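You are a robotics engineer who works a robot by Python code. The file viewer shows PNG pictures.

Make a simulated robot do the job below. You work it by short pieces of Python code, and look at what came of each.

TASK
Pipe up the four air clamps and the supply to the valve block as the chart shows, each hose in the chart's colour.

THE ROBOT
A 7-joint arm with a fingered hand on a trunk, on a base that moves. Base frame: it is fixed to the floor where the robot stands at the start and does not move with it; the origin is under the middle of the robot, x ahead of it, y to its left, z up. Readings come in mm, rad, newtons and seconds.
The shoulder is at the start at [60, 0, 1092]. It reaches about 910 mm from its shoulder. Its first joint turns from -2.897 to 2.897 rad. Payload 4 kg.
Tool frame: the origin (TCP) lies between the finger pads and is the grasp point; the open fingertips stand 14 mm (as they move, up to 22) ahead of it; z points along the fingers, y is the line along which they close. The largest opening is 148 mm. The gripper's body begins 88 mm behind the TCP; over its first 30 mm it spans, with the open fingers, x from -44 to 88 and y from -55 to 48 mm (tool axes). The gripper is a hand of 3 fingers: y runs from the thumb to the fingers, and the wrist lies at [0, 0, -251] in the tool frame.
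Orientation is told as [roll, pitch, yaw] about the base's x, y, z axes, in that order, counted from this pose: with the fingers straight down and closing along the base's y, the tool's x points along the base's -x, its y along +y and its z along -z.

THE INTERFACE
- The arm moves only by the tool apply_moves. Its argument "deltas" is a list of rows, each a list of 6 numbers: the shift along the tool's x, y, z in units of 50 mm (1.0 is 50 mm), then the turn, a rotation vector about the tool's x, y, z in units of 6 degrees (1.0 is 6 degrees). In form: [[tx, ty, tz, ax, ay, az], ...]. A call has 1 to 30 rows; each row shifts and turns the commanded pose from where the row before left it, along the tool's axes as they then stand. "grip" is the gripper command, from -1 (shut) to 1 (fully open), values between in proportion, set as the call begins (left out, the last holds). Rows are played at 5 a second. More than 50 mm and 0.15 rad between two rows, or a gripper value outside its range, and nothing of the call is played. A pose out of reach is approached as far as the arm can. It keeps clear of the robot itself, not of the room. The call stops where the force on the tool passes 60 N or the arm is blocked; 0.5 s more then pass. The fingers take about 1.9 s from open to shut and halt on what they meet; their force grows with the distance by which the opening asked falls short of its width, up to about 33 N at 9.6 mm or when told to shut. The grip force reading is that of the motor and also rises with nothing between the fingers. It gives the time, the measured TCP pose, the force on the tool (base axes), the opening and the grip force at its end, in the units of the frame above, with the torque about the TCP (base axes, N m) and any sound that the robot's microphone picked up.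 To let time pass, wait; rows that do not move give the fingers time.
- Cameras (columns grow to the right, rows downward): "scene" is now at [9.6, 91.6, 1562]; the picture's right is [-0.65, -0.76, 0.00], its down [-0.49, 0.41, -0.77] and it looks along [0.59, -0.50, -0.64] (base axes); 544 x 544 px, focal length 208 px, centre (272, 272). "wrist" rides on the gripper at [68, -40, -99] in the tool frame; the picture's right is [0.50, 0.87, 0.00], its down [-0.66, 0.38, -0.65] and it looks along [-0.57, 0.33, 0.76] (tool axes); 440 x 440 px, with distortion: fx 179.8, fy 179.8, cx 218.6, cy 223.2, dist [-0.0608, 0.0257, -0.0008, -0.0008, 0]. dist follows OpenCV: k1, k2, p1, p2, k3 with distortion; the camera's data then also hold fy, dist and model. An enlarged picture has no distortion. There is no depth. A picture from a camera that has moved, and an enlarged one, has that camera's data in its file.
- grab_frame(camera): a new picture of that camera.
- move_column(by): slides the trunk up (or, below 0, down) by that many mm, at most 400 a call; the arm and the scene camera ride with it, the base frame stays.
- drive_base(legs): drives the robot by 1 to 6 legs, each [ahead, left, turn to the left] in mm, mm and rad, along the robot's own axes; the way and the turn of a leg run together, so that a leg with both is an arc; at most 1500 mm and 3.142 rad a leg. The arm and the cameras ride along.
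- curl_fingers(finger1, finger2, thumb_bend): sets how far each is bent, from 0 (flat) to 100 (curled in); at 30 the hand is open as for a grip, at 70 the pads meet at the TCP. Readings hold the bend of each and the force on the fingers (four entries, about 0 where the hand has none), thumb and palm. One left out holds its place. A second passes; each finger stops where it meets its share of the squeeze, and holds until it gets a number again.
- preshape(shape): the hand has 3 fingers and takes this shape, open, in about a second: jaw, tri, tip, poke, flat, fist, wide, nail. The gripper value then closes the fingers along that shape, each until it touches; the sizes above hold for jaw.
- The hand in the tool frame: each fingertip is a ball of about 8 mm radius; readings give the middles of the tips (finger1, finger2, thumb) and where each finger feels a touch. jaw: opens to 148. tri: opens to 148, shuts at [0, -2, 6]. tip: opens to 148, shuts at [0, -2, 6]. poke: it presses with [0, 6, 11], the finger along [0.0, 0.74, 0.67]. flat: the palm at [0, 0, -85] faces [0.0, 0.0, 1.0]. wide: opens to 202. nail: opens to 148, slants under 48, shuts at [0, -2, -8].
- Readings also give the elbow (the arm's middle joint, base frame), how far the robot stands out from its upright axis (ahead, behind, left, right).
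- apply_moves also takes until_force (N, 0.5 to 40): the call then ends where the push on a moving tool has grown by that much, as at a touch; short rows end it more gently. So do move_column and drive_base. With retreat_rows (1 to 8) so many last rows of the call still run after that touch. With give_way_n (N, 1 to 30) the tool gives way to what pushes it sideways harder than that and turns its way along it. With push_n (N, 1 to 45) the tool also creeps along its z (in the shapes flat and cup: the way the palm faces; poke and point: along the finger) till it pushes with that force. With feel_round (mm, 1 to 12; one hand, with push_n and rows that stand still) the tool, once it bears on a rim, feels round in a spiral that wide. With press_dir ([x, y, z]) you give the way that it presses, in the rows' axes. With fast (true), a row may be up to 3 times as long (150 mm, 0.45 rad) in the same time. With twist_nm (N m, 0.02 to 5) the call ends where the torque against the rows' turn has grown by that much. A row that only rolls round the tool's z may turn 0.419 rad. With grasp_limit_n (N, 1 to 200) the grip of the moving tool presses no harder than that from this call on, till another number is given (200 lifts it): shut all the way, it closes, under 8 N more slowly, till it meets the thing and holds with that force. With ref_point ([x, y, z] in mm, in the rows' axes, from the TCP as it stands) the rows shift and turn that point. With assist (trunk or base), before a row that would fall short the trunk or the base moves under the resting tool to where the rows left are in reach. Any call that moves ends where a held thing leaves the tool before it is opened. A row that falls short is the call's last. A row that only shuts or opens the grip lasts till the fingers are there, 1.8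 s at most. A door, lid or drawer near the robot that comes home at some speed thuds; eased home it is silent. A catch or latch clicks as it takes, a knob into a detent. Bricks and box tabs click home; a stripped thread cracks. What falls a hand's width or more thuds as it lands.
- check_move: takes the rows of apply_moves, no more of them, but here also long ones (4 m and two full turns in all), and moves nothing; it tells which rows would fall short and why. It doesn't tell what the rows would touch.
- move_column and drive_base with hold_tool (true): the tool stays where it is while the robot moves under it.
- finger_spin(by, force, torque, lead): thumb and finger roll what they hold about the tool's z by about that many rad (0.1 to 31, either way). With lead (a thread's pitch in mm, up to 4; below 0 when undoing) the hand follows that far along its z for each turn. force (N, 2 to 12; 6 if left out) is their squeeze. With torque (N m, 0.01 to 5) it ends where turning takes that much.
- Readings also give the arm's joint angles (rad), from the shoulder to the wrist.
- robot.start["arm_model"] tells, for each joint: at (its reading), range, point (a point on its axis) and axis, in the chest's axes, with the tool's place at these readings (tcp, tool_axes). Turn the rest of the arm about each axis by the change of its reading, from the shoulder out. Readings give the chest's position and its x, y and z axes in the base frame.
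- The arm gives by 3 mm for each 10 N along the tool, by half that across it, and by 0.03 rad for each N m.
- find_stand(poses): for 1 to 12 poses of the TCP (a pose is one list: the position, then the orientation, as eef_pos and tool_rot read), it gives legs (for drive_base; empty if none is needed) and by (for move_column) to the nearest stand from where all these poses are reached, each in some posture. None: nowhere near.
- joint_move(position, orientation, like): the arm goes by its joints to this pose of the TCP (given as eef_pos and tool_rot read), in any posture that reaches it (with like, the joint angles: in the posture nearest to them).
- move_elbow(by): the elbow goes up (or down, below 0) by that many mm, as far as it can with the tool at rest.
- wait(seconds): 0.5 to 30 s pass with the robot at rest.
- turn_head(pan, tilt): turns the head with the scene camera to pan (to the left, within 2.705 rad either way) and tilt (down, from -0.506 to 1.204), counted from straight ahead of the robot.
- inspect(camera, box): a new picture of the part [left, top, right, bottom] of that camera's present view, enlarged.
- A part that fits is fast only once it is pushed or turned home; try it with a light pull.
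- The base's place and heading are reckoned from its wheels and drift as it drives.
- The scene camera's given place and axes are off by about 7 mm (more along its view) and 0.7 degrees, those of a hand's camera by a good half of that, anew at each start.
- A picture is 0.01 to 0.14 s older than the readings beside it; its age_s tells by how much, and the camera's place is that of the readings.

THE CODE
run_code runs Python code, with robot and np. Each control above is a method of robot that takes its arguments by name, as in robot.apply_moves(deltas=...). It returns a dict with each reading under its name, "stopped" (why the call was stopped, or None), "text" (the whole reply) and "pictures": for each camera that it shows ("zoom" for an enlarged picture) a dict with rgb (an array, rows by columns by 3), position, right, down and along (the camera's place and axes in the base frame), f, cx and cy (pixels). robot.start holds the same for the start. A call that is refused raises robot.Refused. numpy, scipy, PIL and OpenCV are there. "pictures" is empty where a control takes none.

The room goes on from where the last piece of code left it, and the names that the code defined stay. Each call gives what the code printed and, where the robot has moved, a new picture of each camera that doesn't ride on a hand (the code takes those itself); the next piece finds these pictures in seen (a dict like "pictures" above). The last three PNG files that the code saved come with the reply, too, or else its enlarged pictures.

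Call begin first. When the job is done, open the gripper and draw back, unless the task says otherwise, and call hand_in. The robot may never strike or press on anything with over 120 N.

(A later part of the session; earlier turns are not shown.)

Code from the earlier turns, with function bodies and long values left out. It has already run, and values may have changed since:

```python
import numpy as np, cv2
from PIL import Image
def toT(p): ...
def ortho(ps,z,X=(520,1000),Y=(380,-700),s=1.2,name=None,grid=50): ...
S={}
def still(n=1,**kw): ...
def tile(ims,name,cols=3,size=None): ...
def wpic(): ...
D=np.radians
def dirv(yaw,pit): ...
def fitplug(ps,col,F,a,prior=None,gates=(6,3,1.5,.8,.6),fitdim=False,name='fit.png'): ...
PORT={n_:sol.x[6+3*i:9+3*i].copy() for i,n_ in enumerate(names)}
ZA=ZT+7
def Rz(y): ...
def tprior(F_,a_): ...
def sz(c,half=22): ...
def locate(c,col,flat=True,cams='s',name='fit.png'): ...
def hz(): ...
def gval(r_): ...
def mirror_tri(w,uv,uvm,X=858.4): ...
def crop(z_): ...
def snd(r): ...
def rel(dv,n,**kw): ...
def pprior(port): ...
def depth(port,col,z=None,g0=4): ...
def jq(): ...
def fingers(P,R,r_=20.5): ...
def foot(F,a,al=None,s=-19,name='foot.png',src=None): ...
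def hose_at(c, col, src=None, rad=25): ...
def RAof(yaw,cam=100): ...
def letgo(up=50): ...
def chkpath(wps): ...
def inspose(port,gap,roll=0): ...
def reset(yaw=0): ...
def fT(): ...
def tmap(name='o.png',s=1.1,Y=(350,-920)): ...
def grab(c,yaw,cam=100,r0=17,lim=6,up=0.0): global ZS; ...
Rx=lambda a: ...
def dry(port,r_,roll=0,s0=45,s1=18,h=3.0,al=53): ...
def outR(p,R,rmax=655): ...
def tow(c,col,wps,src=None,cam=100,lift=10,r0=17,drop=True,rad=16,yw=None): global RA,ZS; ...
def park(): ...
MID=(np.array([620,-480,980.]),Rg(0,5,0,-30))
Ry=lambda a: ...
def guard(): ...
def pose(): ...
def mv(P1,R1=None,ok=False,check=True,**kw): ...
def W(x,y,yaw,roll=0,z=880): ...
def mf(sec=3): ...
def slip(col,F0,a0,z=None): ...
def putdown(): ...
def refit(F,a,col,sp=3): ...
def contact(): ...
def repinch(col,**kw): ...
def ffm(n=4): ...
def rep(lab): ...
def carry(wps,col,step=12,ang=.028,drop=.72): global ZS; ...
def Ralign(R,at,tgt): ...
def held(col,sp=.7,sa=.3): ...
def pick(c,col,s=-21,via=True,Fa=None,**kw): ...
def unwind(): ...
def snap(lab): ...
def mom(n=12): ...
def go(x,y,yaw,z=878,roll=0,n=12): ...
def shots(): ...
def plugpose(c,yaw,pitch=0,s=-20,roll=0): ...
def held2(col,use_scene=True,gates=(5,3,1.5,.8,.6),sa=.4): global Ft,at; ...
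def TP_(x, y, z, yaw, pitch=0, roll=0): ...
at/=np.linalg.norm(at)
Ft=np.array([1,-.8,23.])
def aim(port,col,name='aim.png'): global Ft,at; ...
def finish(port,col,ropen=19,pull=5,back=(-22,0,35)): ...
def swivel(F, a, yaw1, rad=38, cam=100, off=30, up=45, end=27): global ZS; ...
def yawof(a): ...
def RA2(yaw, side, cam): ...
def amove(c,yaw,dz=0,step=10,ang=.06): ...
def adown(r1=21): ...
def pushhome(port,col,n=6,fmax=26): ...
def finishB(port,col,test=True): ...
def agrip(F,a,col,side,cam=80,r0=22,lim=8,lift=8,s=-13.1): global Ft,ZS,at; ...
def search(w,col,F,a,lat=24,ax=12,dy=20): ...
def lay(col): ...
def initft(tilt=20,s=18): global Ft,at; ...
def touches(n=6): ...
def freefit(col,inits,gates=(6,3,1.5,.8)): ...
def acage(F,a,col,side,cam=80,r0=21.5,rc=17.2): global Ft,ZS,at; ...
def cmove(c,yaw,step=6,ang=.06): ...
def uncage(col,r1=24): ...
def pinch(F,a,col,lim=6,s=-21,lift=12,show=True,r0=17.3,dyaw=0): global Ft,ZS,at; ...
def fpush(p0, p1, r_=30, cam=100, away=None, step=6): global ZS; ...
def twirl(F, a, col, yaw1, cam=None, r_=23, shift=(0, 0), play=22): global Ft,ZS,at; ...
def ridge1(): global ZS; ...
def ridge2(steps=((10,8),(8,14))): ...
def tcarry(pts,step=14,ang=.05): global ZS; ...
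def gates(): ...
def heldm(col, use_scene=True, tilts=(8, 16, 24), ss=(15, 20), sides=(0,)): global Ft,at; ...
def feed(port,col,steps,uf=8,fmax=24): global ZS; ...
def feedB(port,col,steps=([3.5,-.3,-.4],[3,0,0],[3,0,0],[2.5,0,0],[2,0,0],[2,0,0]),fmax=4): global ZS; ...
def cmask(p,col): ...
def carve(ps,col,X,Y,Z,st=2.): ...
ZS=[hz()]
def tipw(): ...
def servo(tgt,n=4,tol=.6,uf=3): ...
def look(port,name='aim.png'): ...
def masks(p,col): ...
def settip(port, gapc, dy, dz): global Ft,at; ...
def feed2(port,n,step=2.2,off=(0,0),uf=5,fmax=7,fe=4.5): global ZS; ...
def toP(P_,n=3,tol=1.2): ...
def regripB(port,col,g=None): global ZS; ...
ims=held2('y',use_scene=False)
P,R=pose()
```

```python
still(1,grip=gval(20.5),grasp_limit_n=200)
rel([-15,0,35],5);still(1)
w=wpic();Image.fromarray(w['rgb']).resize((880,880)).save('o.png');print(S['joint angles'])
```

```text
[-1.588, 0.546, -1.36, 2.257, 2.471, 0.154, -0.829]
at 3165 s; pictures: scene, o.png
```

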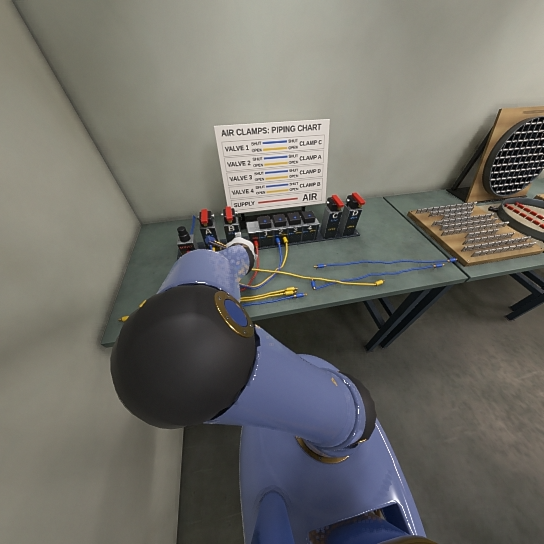

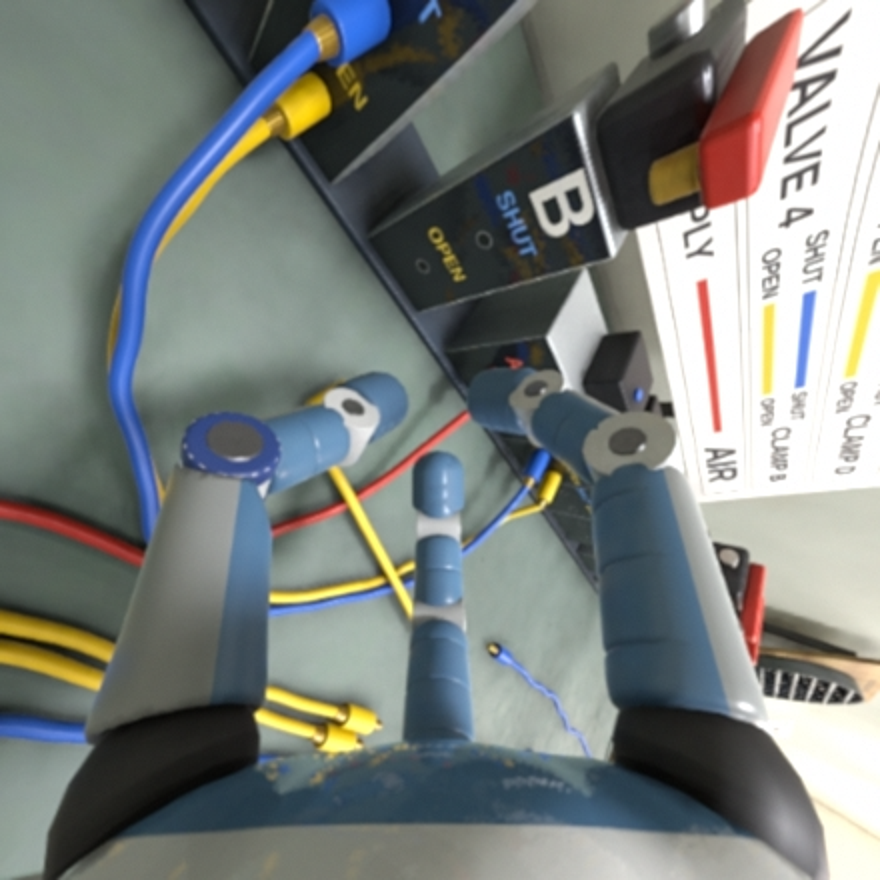

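```python
unwind();park();zs=tmap(Y=(350,-950),s=1.0)
z1=sz(np.array([760,-100,ZA]),22);ortho([z1],ZA,(660,860),(10,-200),4,'t.png');print(S['joint angles'])
```

```text
jm [0.54 0.03 0.06 1.79 0.09 1.17 0.54] [0.271, 0.023, -0.22, 1.796, 0.101, 1.169, 0.525] None
[0.913, 0.429, -0.691, 1.47, 0.347, 1.176, 0.625]
at 3175 s; pictures: scene, o.png, t.png
```

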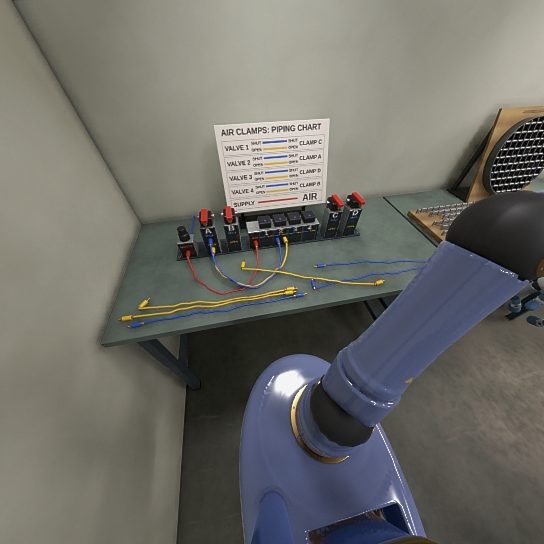

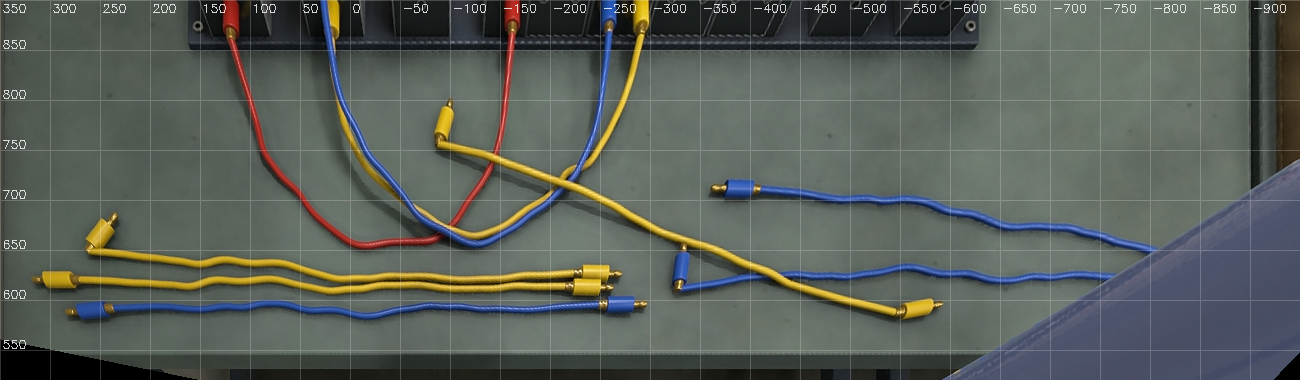

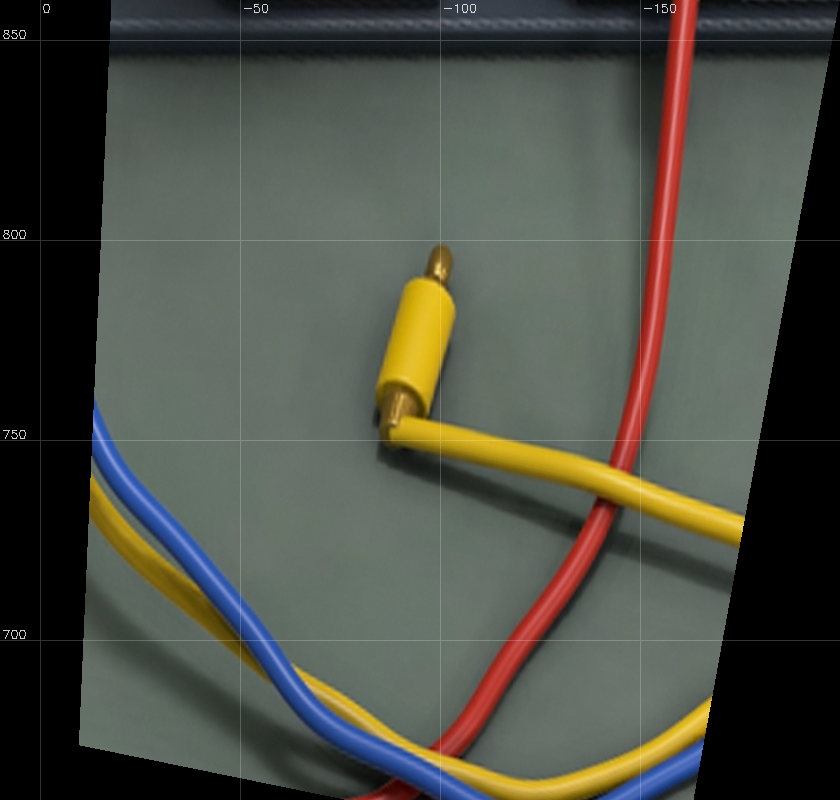

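```python
F,a=locate(np.array([786,-98,ZA]),'y',flat=False);F=F+[1.2,0,0];print(F,a)
```

```text
plug [755.8 -90.4 850. ] yaw 164.8 pitch 0.3 [108] 0.097
[756.99  -90.35  850.033] [-0.965  0.263  0.005]
at 3175 s; pictures: fit.png
```

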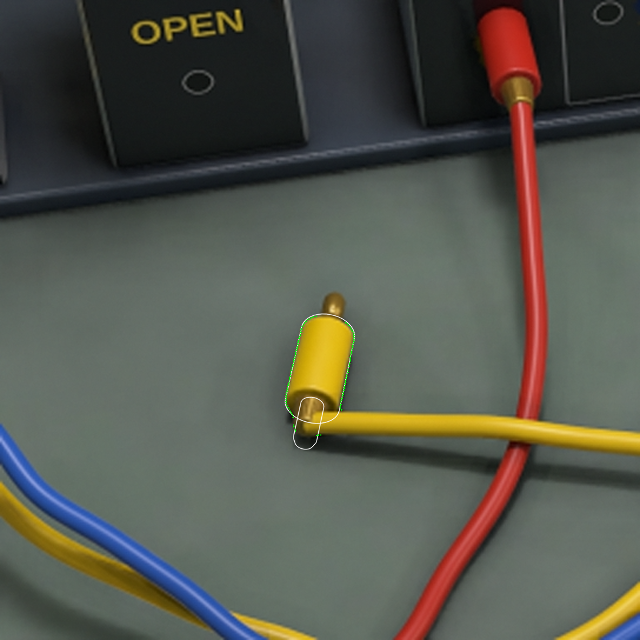

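```python
F,a,inf=fitplug([sz(np.array([775,-95,ZA]),22)],'y',np.array([785,-97.5,ZA]),dirv(D(-15),0),prior=tprior,gates=(4,2,1,.7),name='fit.png');F=F+[1.2,0,0];print(F.round(1),yawof(a),inf['n'],inf['rms'])
still(1,grip=gval(21.5),grasp_limit_n=200);mv(*MID)
RA=RA2(yawof(a),-1,80);c=F-13*a
print(chkpath([(np.r_[c[:2],930],RA),(np.r_[c[:2],855],RA),(np.array([760,-55,862.]),Rz(D(35))@RA)]))
print('camera dir',yawof(RA@np.array([68,-40,0.])))
```

```text
[785.4 -97.3 846.7] -15.339791206888366 [131] 0.128
every row is in reach
camera dir 75.12575371257152
at 3178 s; pictures: scene, fit.png
```

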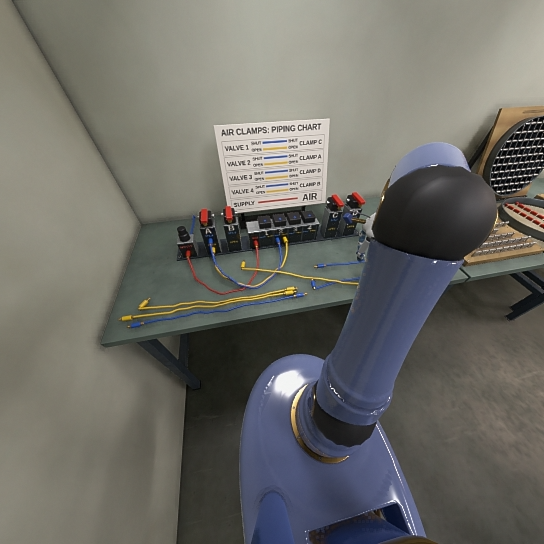

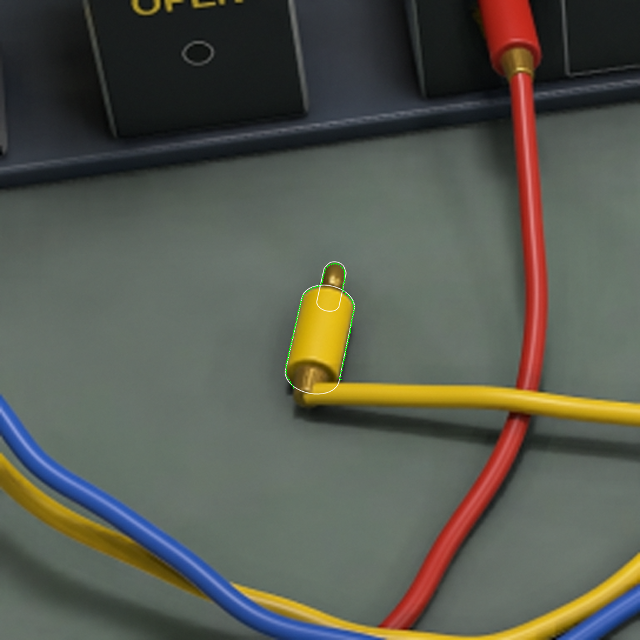

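```python
agrip(F,a,'y',-1,80,r0=21.5,lift=6)
amove((778,-78),20,step=5)
F,a=lay('y')
```

```text
refit [ 0.4 -0.1 -0. ] [ 0.966 -0.259 -0.   ] [175] 0.074
down [-0.2  0.4  0.4] [[18.9, 6.4, 14.9], [-19.5, 8.4, 14.4], None] [ 0.2 -0.1 -0.6]
bend [66.0, 65.0, 65.0] ff [2.0, 5.7, 0.0, 0.1, 2.6, 0.0] gf 3.4 tips [[13.6, 8.4, 5.3], [-15.0, 8.2, 5.5], [-0.1, -15.8, 5.1]] touch [[8.3, 10.9, 6.4], [-10.9, 6.4, 8.9], [-3.6, -11.5, 5.6]]
[-2.   1.6 -1.4]
bend [68.0, 65.0, 65.0] ff [2.9, 7.9, 0.0, 0.1, 5.9, 0.0] gf 8.3 tips [[11.3, 5.9, 3.9], [-15.2, 7.7, 5.7], [0.2, -15.6, 4.9]] touch [[5.9, 9.2, 7.0], [-9.6, 6.2, 6.7], [-4.0, -11.2, 5.7]]
(778, -78) 20 0 [-0.2, 0.0, -0.2] [3.0, 8.8, 0.1, 0.0, 6.8, 0.1]
search [789.9 -76.1 846.8] 17.2 [171] 0.096
at 3200 s; pictures: scene, t.png, fit.png
```

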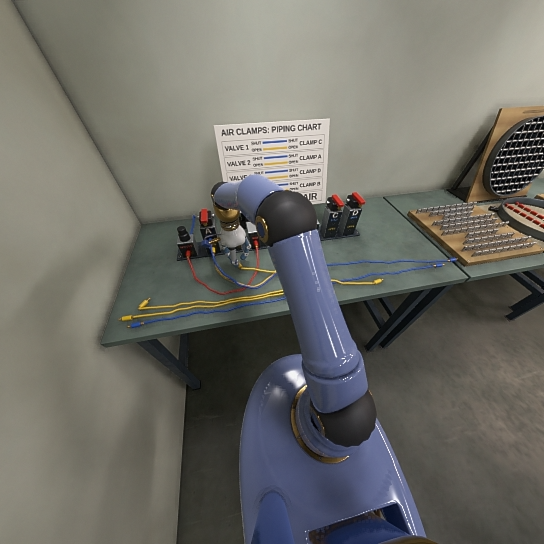

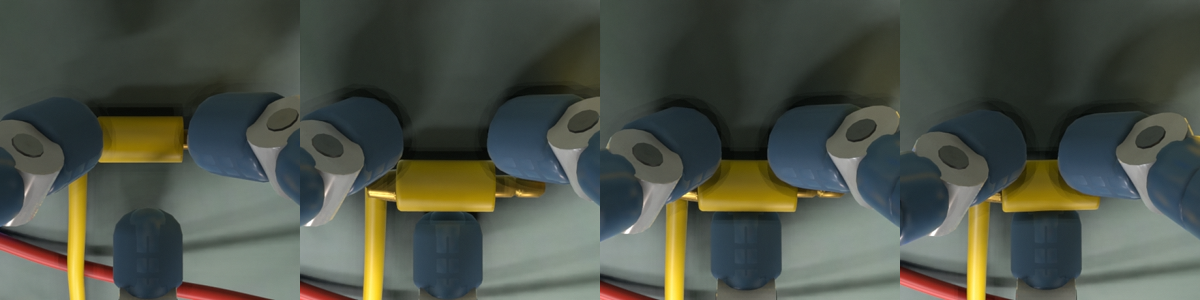

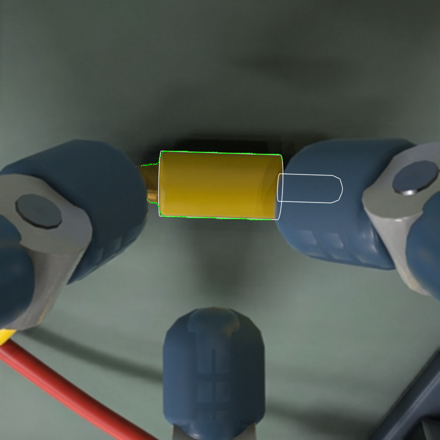

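```python
AL=47
P,R=pose();mv([P[0]-15,P[1],915])
pick(None,'y',via=False,Fa=(F,a),lift=12,lim=6);print(toT(S['elbow']).round(0))
```

```text
refit [-0.6  1.2 -0. ] [ 0.951  0.308 -0.002] [173] 0.132
down [-1.1 -0.4 -0.3] eased 0 [-1.1 -0.4 -0.3] [0.0, 0.0, 0.1, 0.0, 0.5, 0.0]
closed [0.0, 1.5, 0.1, 0.0, 1.5, 0.1] [[-10.0, -0.2, 17.4], [-21.6, -12.6, 3.4], [-21.9, 13.2, 4.0]] [-0.9  0.1  0.4]
held [0.3, 4.6, 0.0, 0.0, 4.6, 0.0] [72.0, 68.0, 66.0] [None, [-8.8, 3.1, 5.3], [-3.1, -9.5, 5.7]]
[ 3.9  3.1 22.9] [0.597 0.341 0.727] [0.065, 0.384, 0.356, 2.204, 0.175, -0.239, 0.773]
[ 406. -227. 1294.]
at 3213 s; pictures: scene, t.png
```

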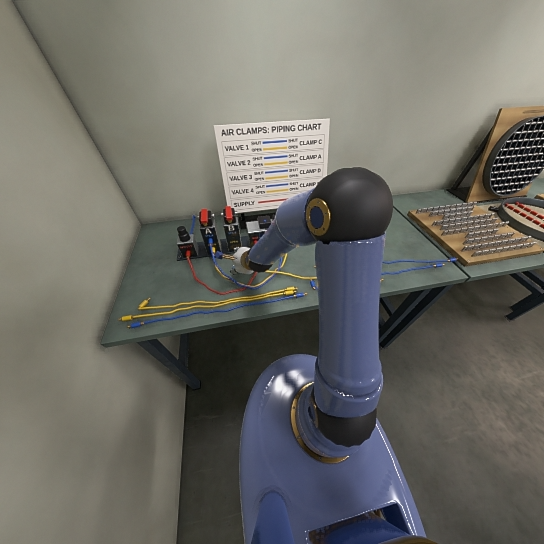

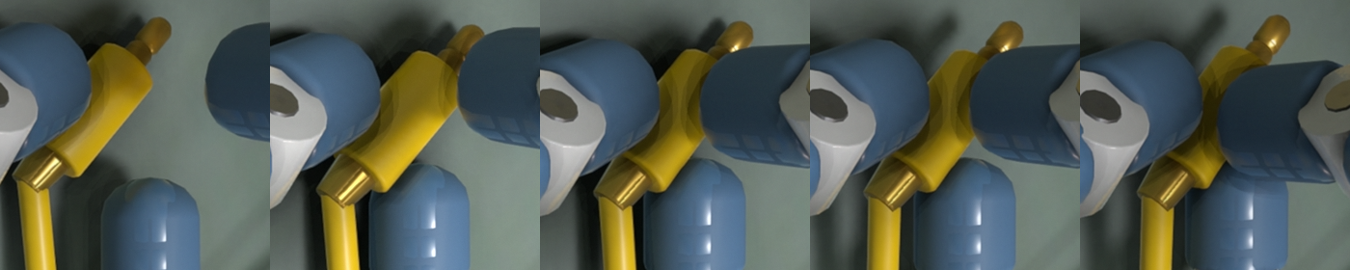

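```python
carry([plugpose((785,-76,872),10),plugpose((808,-73,879),0)],'y',step=6,ang=.03,drop=.6)
print(S['touch'])
ims=held2('y',use_scene=True);tile(ims,'o.png',2,500);P,R=pose();print((P+R@Ft).round(1),round(yawof(R@at),1),(R@at).round(3),S['finger forces'])
look('BO')
```

```text
[785. -74. 884.] 5.4 0.0 [72.0, 67.0, 66.0] [-0.332, 0.37, 0.002, 2.14, 0.572, -0.209, 0.592]
[807. -71. 892.] 4.65 0.0 [72.0, 67.0, 66.0] [-0.808, 0.461, -0.494, 2.025, 1.114, -0.117, 0.344]
[None, [-10.6, 1.7, 6.6], [-4.7, -10.6, 5.9]]
contacts s [-21.3 -22.4] Ft [ 3.6  2.3 23.7] axis [0.999 0.005 0.048] tilt to z 39.7 [111, 0] 0.106
[826.9 -71.7 879. ] 0.2 [ 0.998  0.004 -0.061] [0.0, 4.5, 0.1, 0.0, 4.8, 0.1]
tip-port [-18.1   1.    0.4] [-0.5  0.1 -0.5] [0.0, 4.5, 0.1, 0.0, 4.8, 0.1]
at 3218 s; pictures: scene, t.png, o.png, aim.png
```

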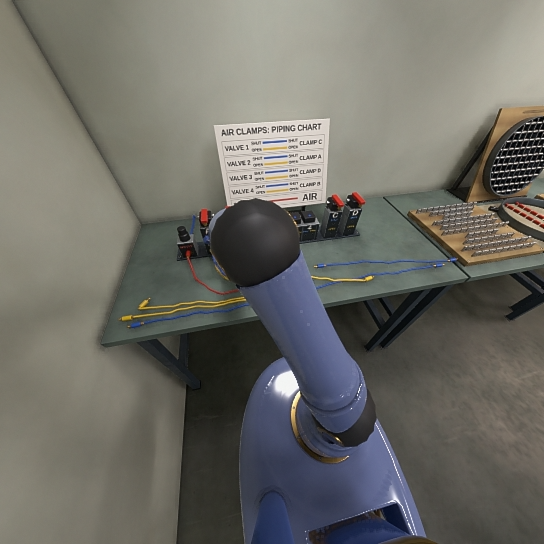

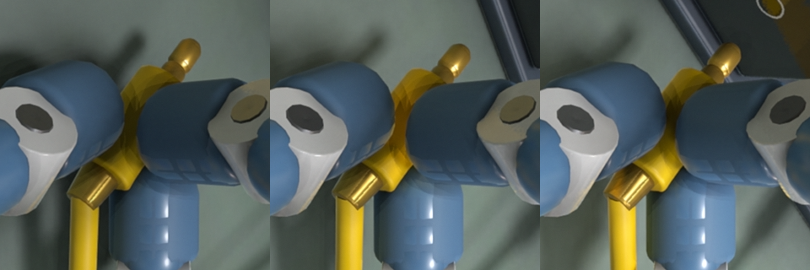

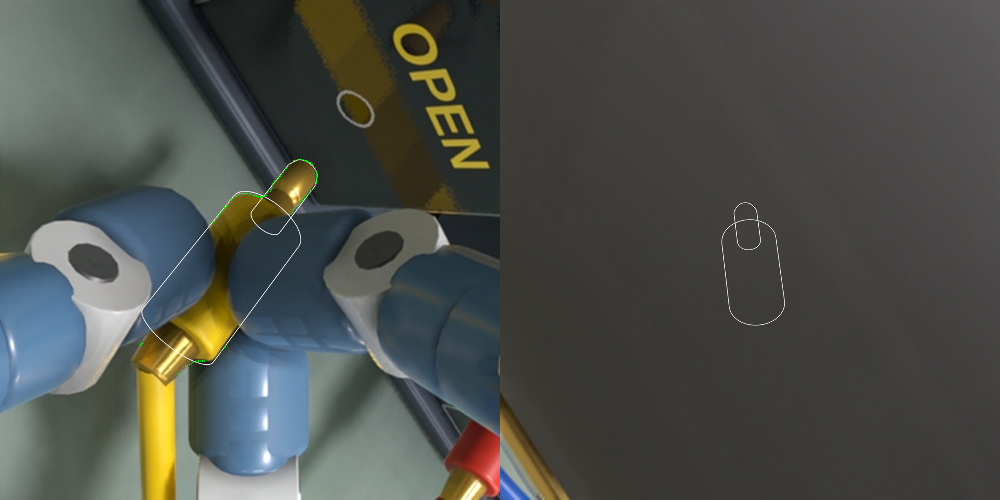

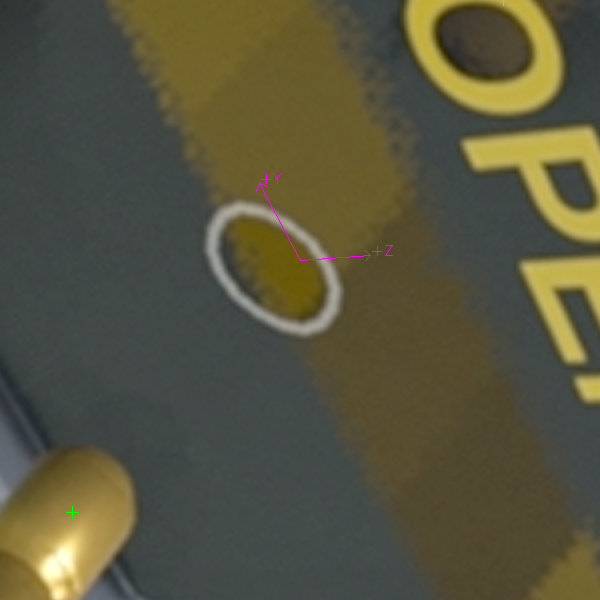

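```python
servo(PORT['BO']+[-9,0,-1.2],n=2);servo(PORT['BO']+[-3,0,-1.2])
tip,f=aim('BO','y','o.png');look('BO')
```

```text
servo err [ 0.3 -1.3 -0.1] 1
servo err [-0.7  0.7  0.3] 3
contacts s [-21.4 -22. ] Ft [ 4.3  1.9 23.4] axis [1.    0.008 0.023] tilt to z 38.3 [107] 0.092
tip-port [-2.9  1.8 -0.2] axis [ 0.996  0.008 -0.085] ring (array([ 0. , -0.3, -0.3]), 0.78)
tip-port [-3.7  1.5 -0.7] [ 0.3  0.2 -0.7] [0.1, 5.0, 0.0, 0.0, 5.4, 0.0]
at 3225 s; pictures: scene, o.png, aim.png
```

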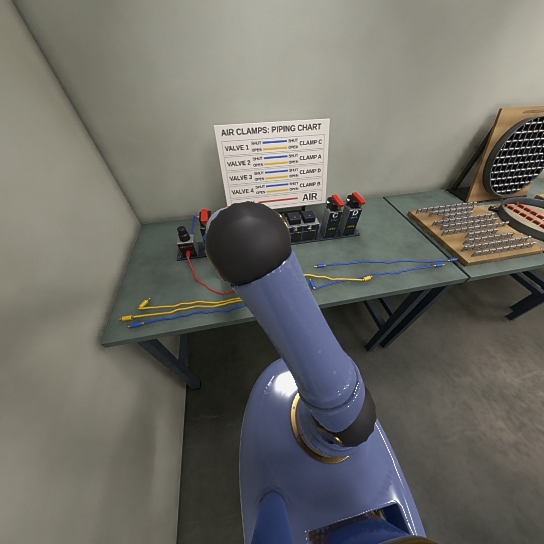

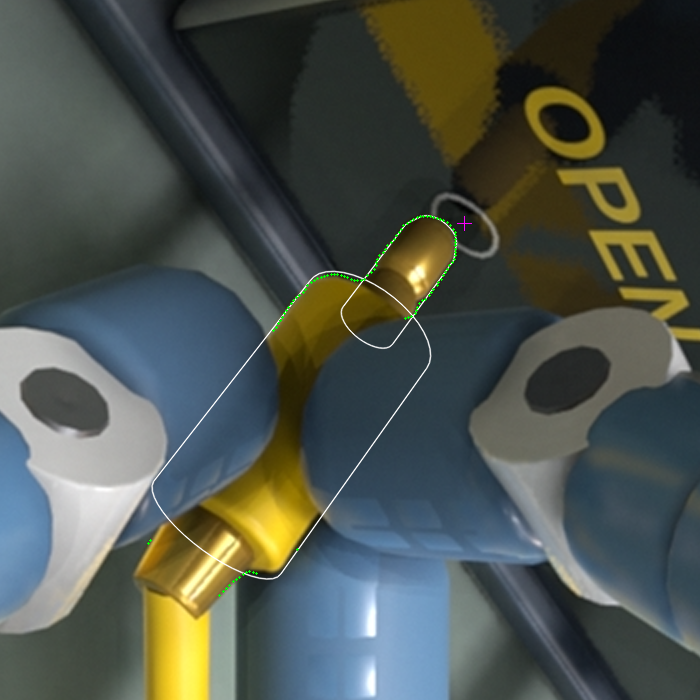

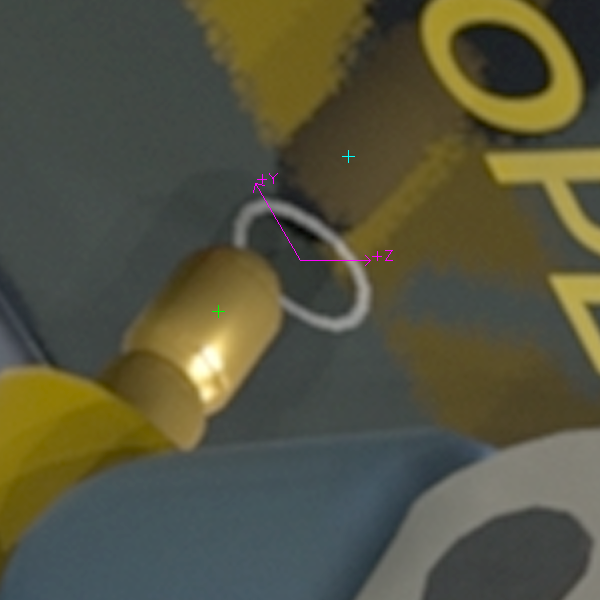

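```python
servo(PORT['BO']+[-2,-.3,0],tol=.5);look('BO')
print(tipw()-PORT['BO'])
```

```text
servo err [-0.4 -0.7 -1. ] 3
tip-port [-2.4 -1.  -1. ] [1.1 0.5 0.3] [0.0, 2.4, 0.1, 0.0, 2.6, 0.0]
[-2.402 -1.02  -0.995]
at 3230 s; pictures: scene, aim.png
```

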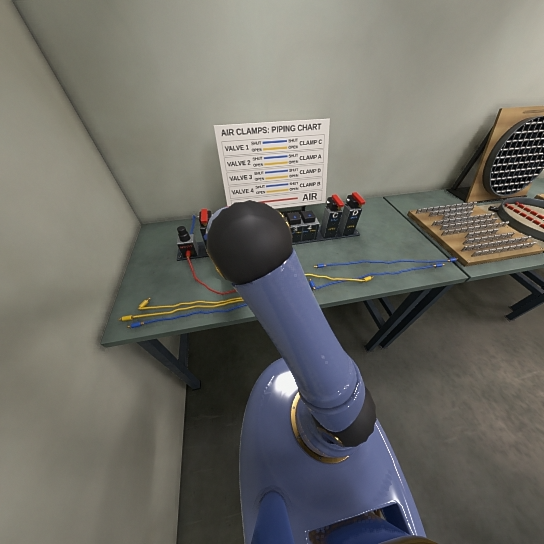

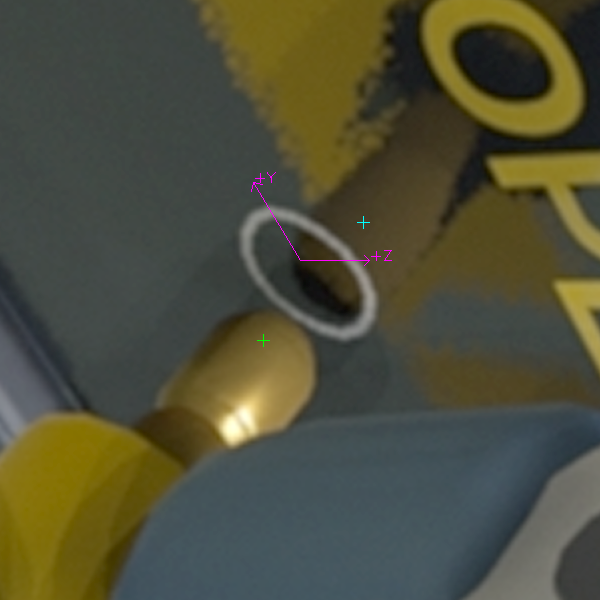

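```python
feedB('BO','y',steps=([1.2,2.0,1.8],[3,0,0],[3,0,0],[2.5,0,0],[2,0,0]))
look('BO')
```

```text
[1.1 1.3 1.2] [-0.1 -0.   0.7] [0.1, 2.0, 0.0, 0.1, 2.2, 0.0] False []
[3.6 1.4 1.3] [ 0.7 -0.2  0.2] [0.0, 2.2, 0.0, 0.0, 2.3, 0.0] False []
[6.7 2.5 3.3] [-3.7  1.   0.1] [0.1, 4.5, 0.0, 0.0, 4.7, 0.1] False []
[9.9 0.6 2.5] [-3.9 -0.3 -0.4] [0.1, 5.1, 0.0, 0.0, 4.9, 0.0] False []
[10.4  1.1  1.1] [-3.6 -0.1  0.7] [0.0, 5.1, 0.0, 0.0, 4.8, 0.0] False []
tip-port [8.  0.1 0.1] [-3.6 -0.1  0.7] [0.0, 5.1, 0.0, 0.0, 4.8, 0.0]
at 3238 s; pictures: scene, t.png, aim.png
```

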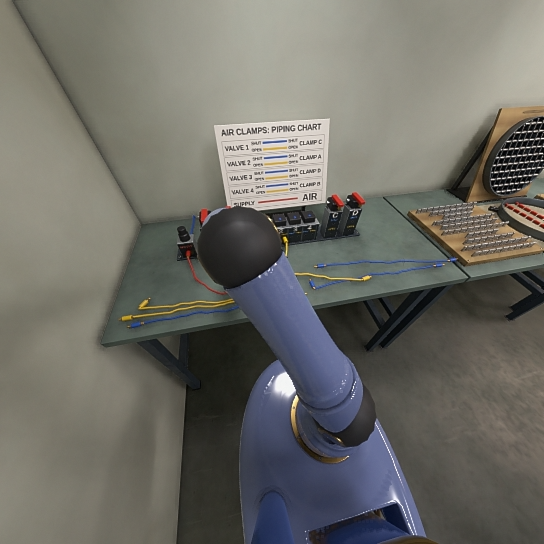

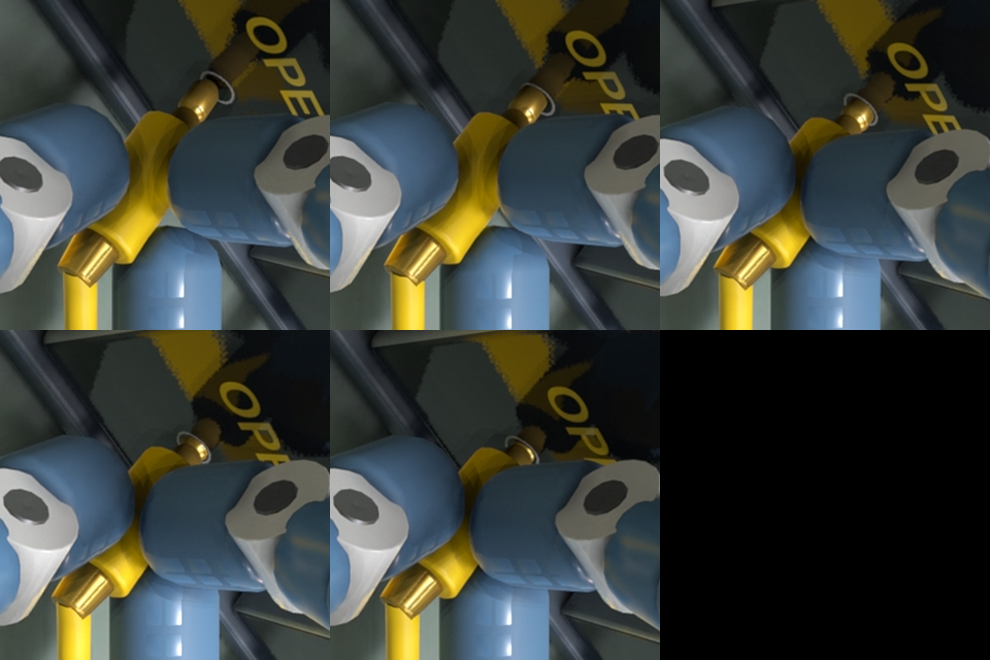

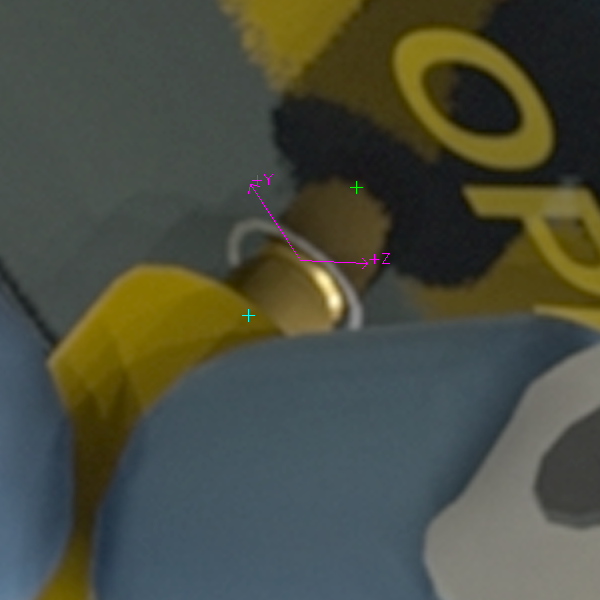

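```python
F_,a_,im=depth('BO','y',None,7)
feedB('BO','y',steps=([1.5,0,0],[1.5,0,0]),fmax=5)
F_,a_,im=depth('BO','y',None,5);Image.fromarray(im[60:760,100:800]).save('aim.png');print(S['touch'])
```

```text
gap 6.2 off [-1.2  1.2] axis [0.999 0.005 0.036] [76] 0.191
[2.7 1.  1.3] [-2.5 -1.   0.5] [0.0, 5.7, 0.0, 0.0, 4.9, 0.0] False []
[ 3.  -0.4  1.7] [-2.3 -1.4  0.9] [0.1, 4.9, 0.0, 0.0, 4.0, 0.0] False []
gap 6.9 off [-0.3  0. ] axis [ 1.    -0.013  0.019] [63] 0.134
[None, [-8.9, 1.9, 12.0], [-2.8, -7.1, 5.8]]
at 3241 s; pictures: scene, t.png, aim.png
```

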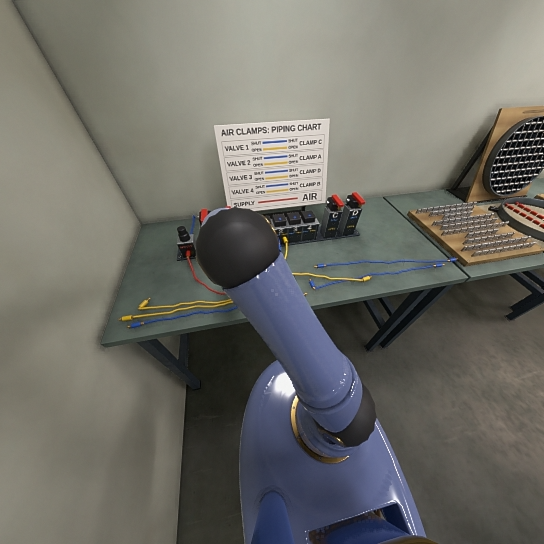

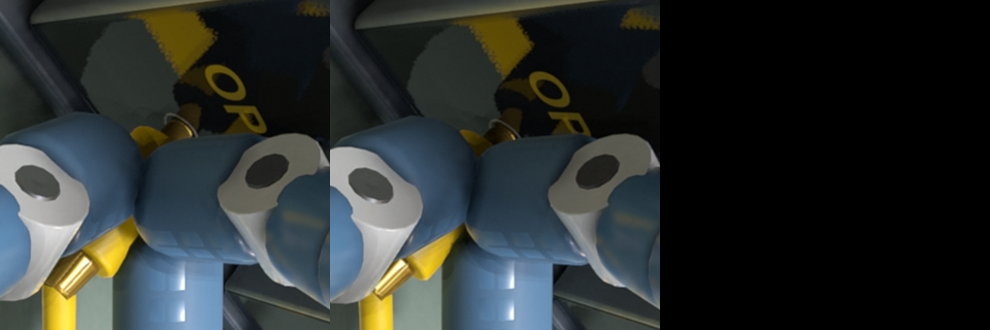

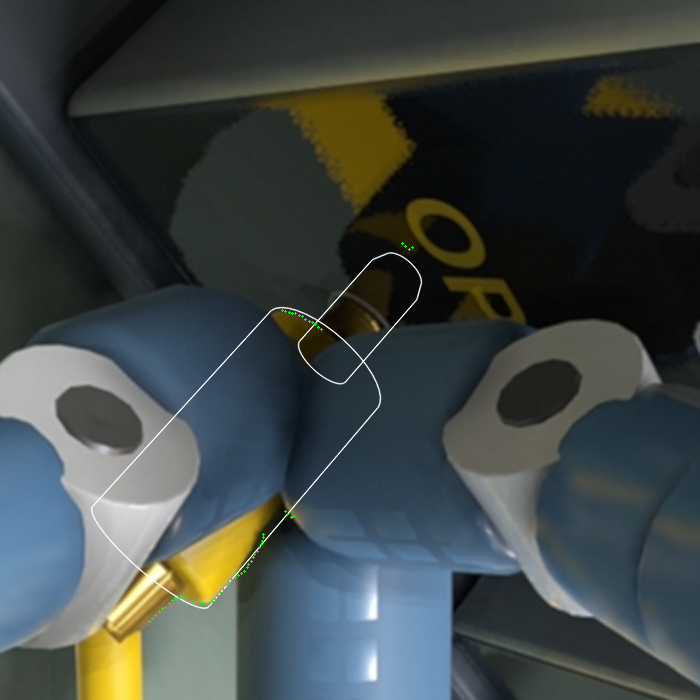

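```python
regripB('BO','y',6.5)
tile([z_['rgb'][60:380,60:380] for z_ in ZS],'t.png',3,330)
```

```text
to rim [-0.5  0.7  0.5] [-0.1 -0.3  0.1] [0.1, 0.0, 0.0, 0.1, 0.0, 0.0] None
[4.0, 4.4, 0.1, 0.0, 4.0, 0.0] [[-20.9, -0.0, 12.9], [-29.7, -10.8, -2.2], [-29.7, 11.5, -1.3]] [-0.7 -0.5  0.8]
at 3248 s; pictures: scene, t.png
```

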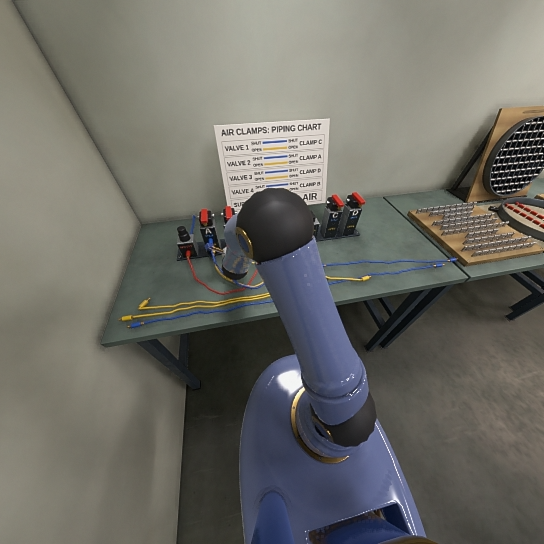

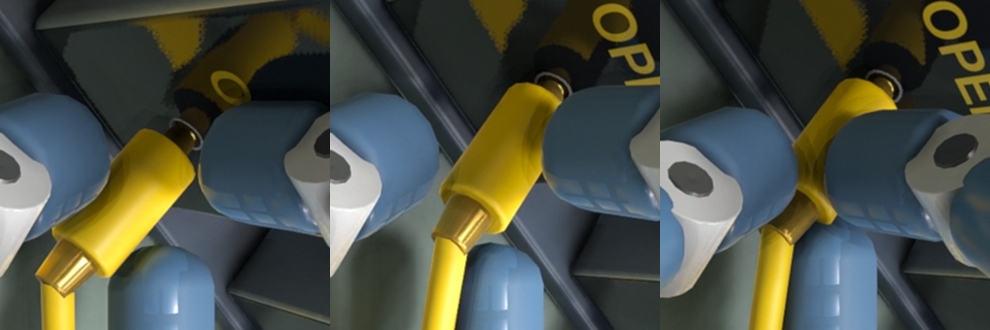

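```python
ok=pushhome('BO','y');print(ok)
if ok: print('gap',finishB('BO','y'))
```

```text
[ 0.6 -0.2  0.3] [-7.  -0.1  1.3] [4.8, 5.8, 0.0, 0.0, 6.5, 0.1] []
[ 1.8 -0.1  0.3] [-10.5  -0.6   1.4] [4.9, 6.9, 0.1, 0.0, 8.6, 0.1] []
[2.6 0.1 0.4] [-14.4  -0.6   1.4] [4.4, 7.8, 0.1, 0.0, 9.9, 0.0] []
[7.6 0.5 0.9] [-10.3   0.5   0.7] [3.8, 6.7, 0.0, 0.1, 9.0, 0.0] ['heard: snap']
True
pull [(-0.6, 2.3), (0.0, 3.3), (0.0, 6.5)] [1.9, 5.6, 0.0, 0.1, 6.9, 0.0]
gap 1.1 off [0.3 1.2] axis [1.    0.005 0.007] [134] 0.121
back None [ 0.7 -0.8  0. ]
gap 1.111741048082763
at 3267 s; pictures: scene, t.png, aim.png
```

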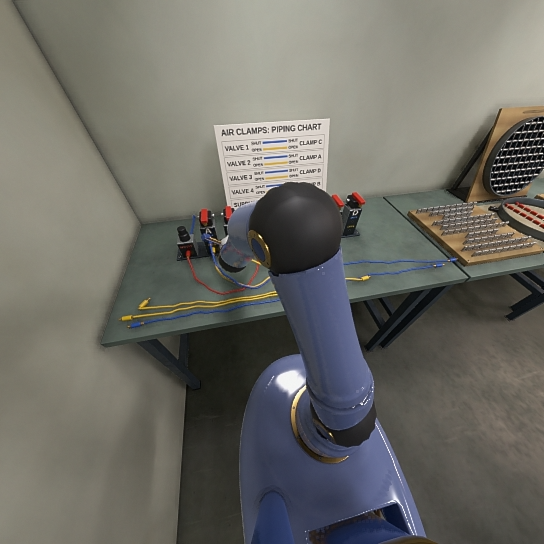

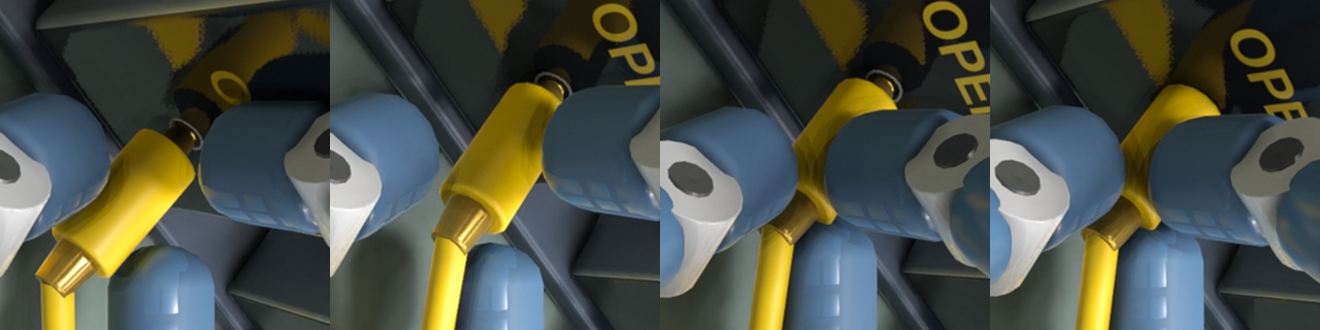

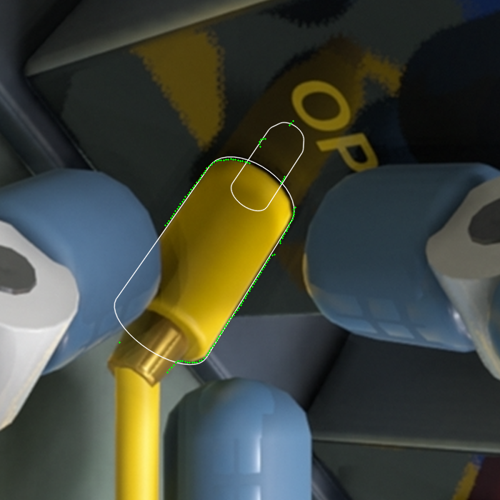

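```python
unwind();park();zs=tmap(Y=(350,-950),s=1.0)
z1=sz(np.array([620,-480,ZA]),36);ortho([z1],ZA,(540,780),(-290,-640),3,'t.png');print(S['joint angles'])
```

```text
jm [0.54 0.02 0.06 1.79 0.09 1.17 0.54] [0.312, 0.028, -0.168, 1.787, 0.089, 1.176, 0.541] None
[0.946, 0.424, -0.649, 1.471, 0.333, 1.175, 0.63]
at 3277 s; pictures: scene, o.png, t.png
```

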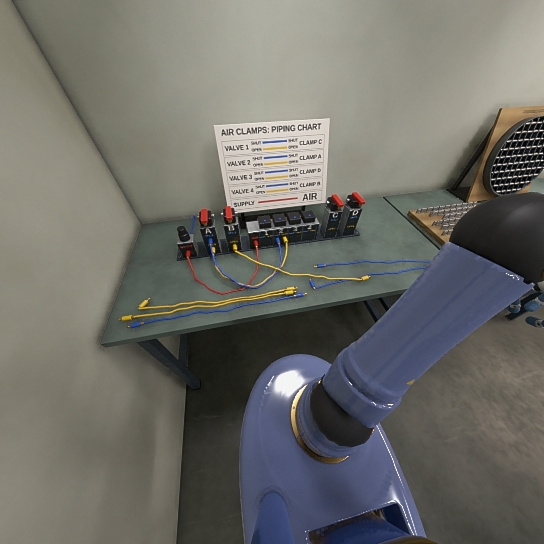

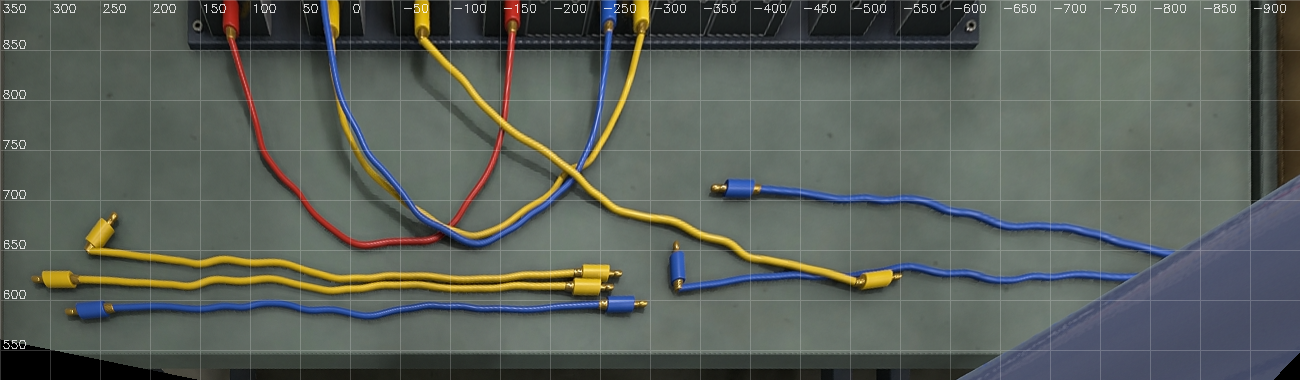

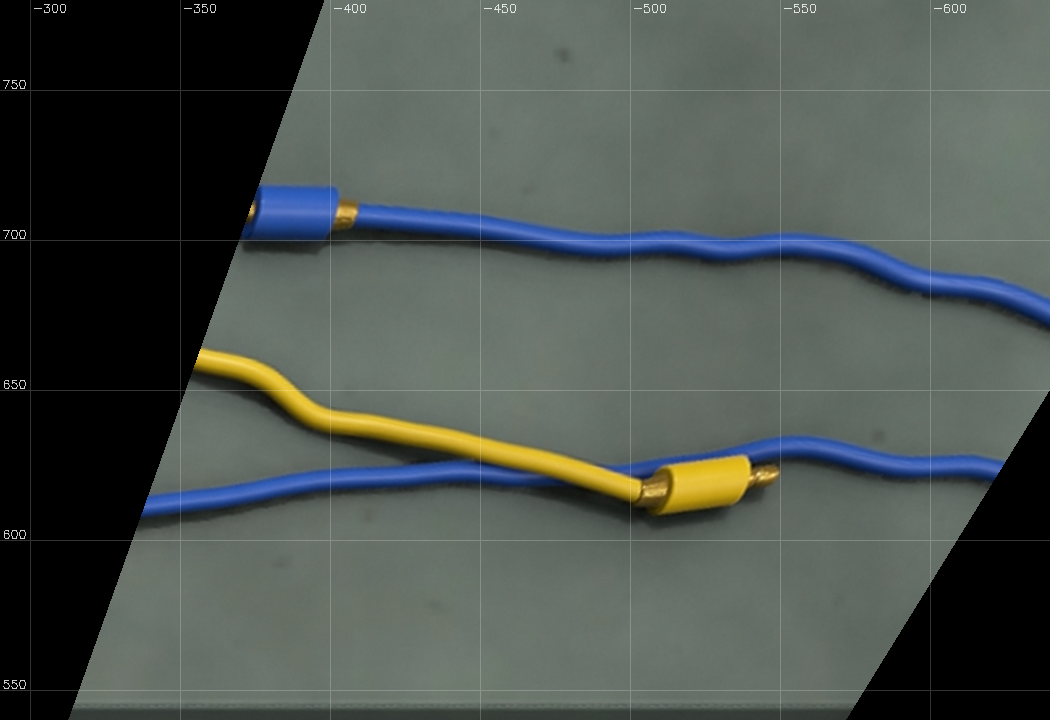

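```python
mv(*MID)
fpush((598,-592),(658,-592),r_=8.6,cam=100)
park();zs=tmap(Y=(350,-950),s=1.0)
z1=sz(np.array([630,-500,ZA]),30);ortho([z1],ZA,(540,780),(-360,-640),3,'fit.png')
```

```text
down [-2.3 -0.4  0.8] None [ 0.2 -0.6  2.1]
at 3299 s; pictures: scene, t.png, o.png, fit.png
```

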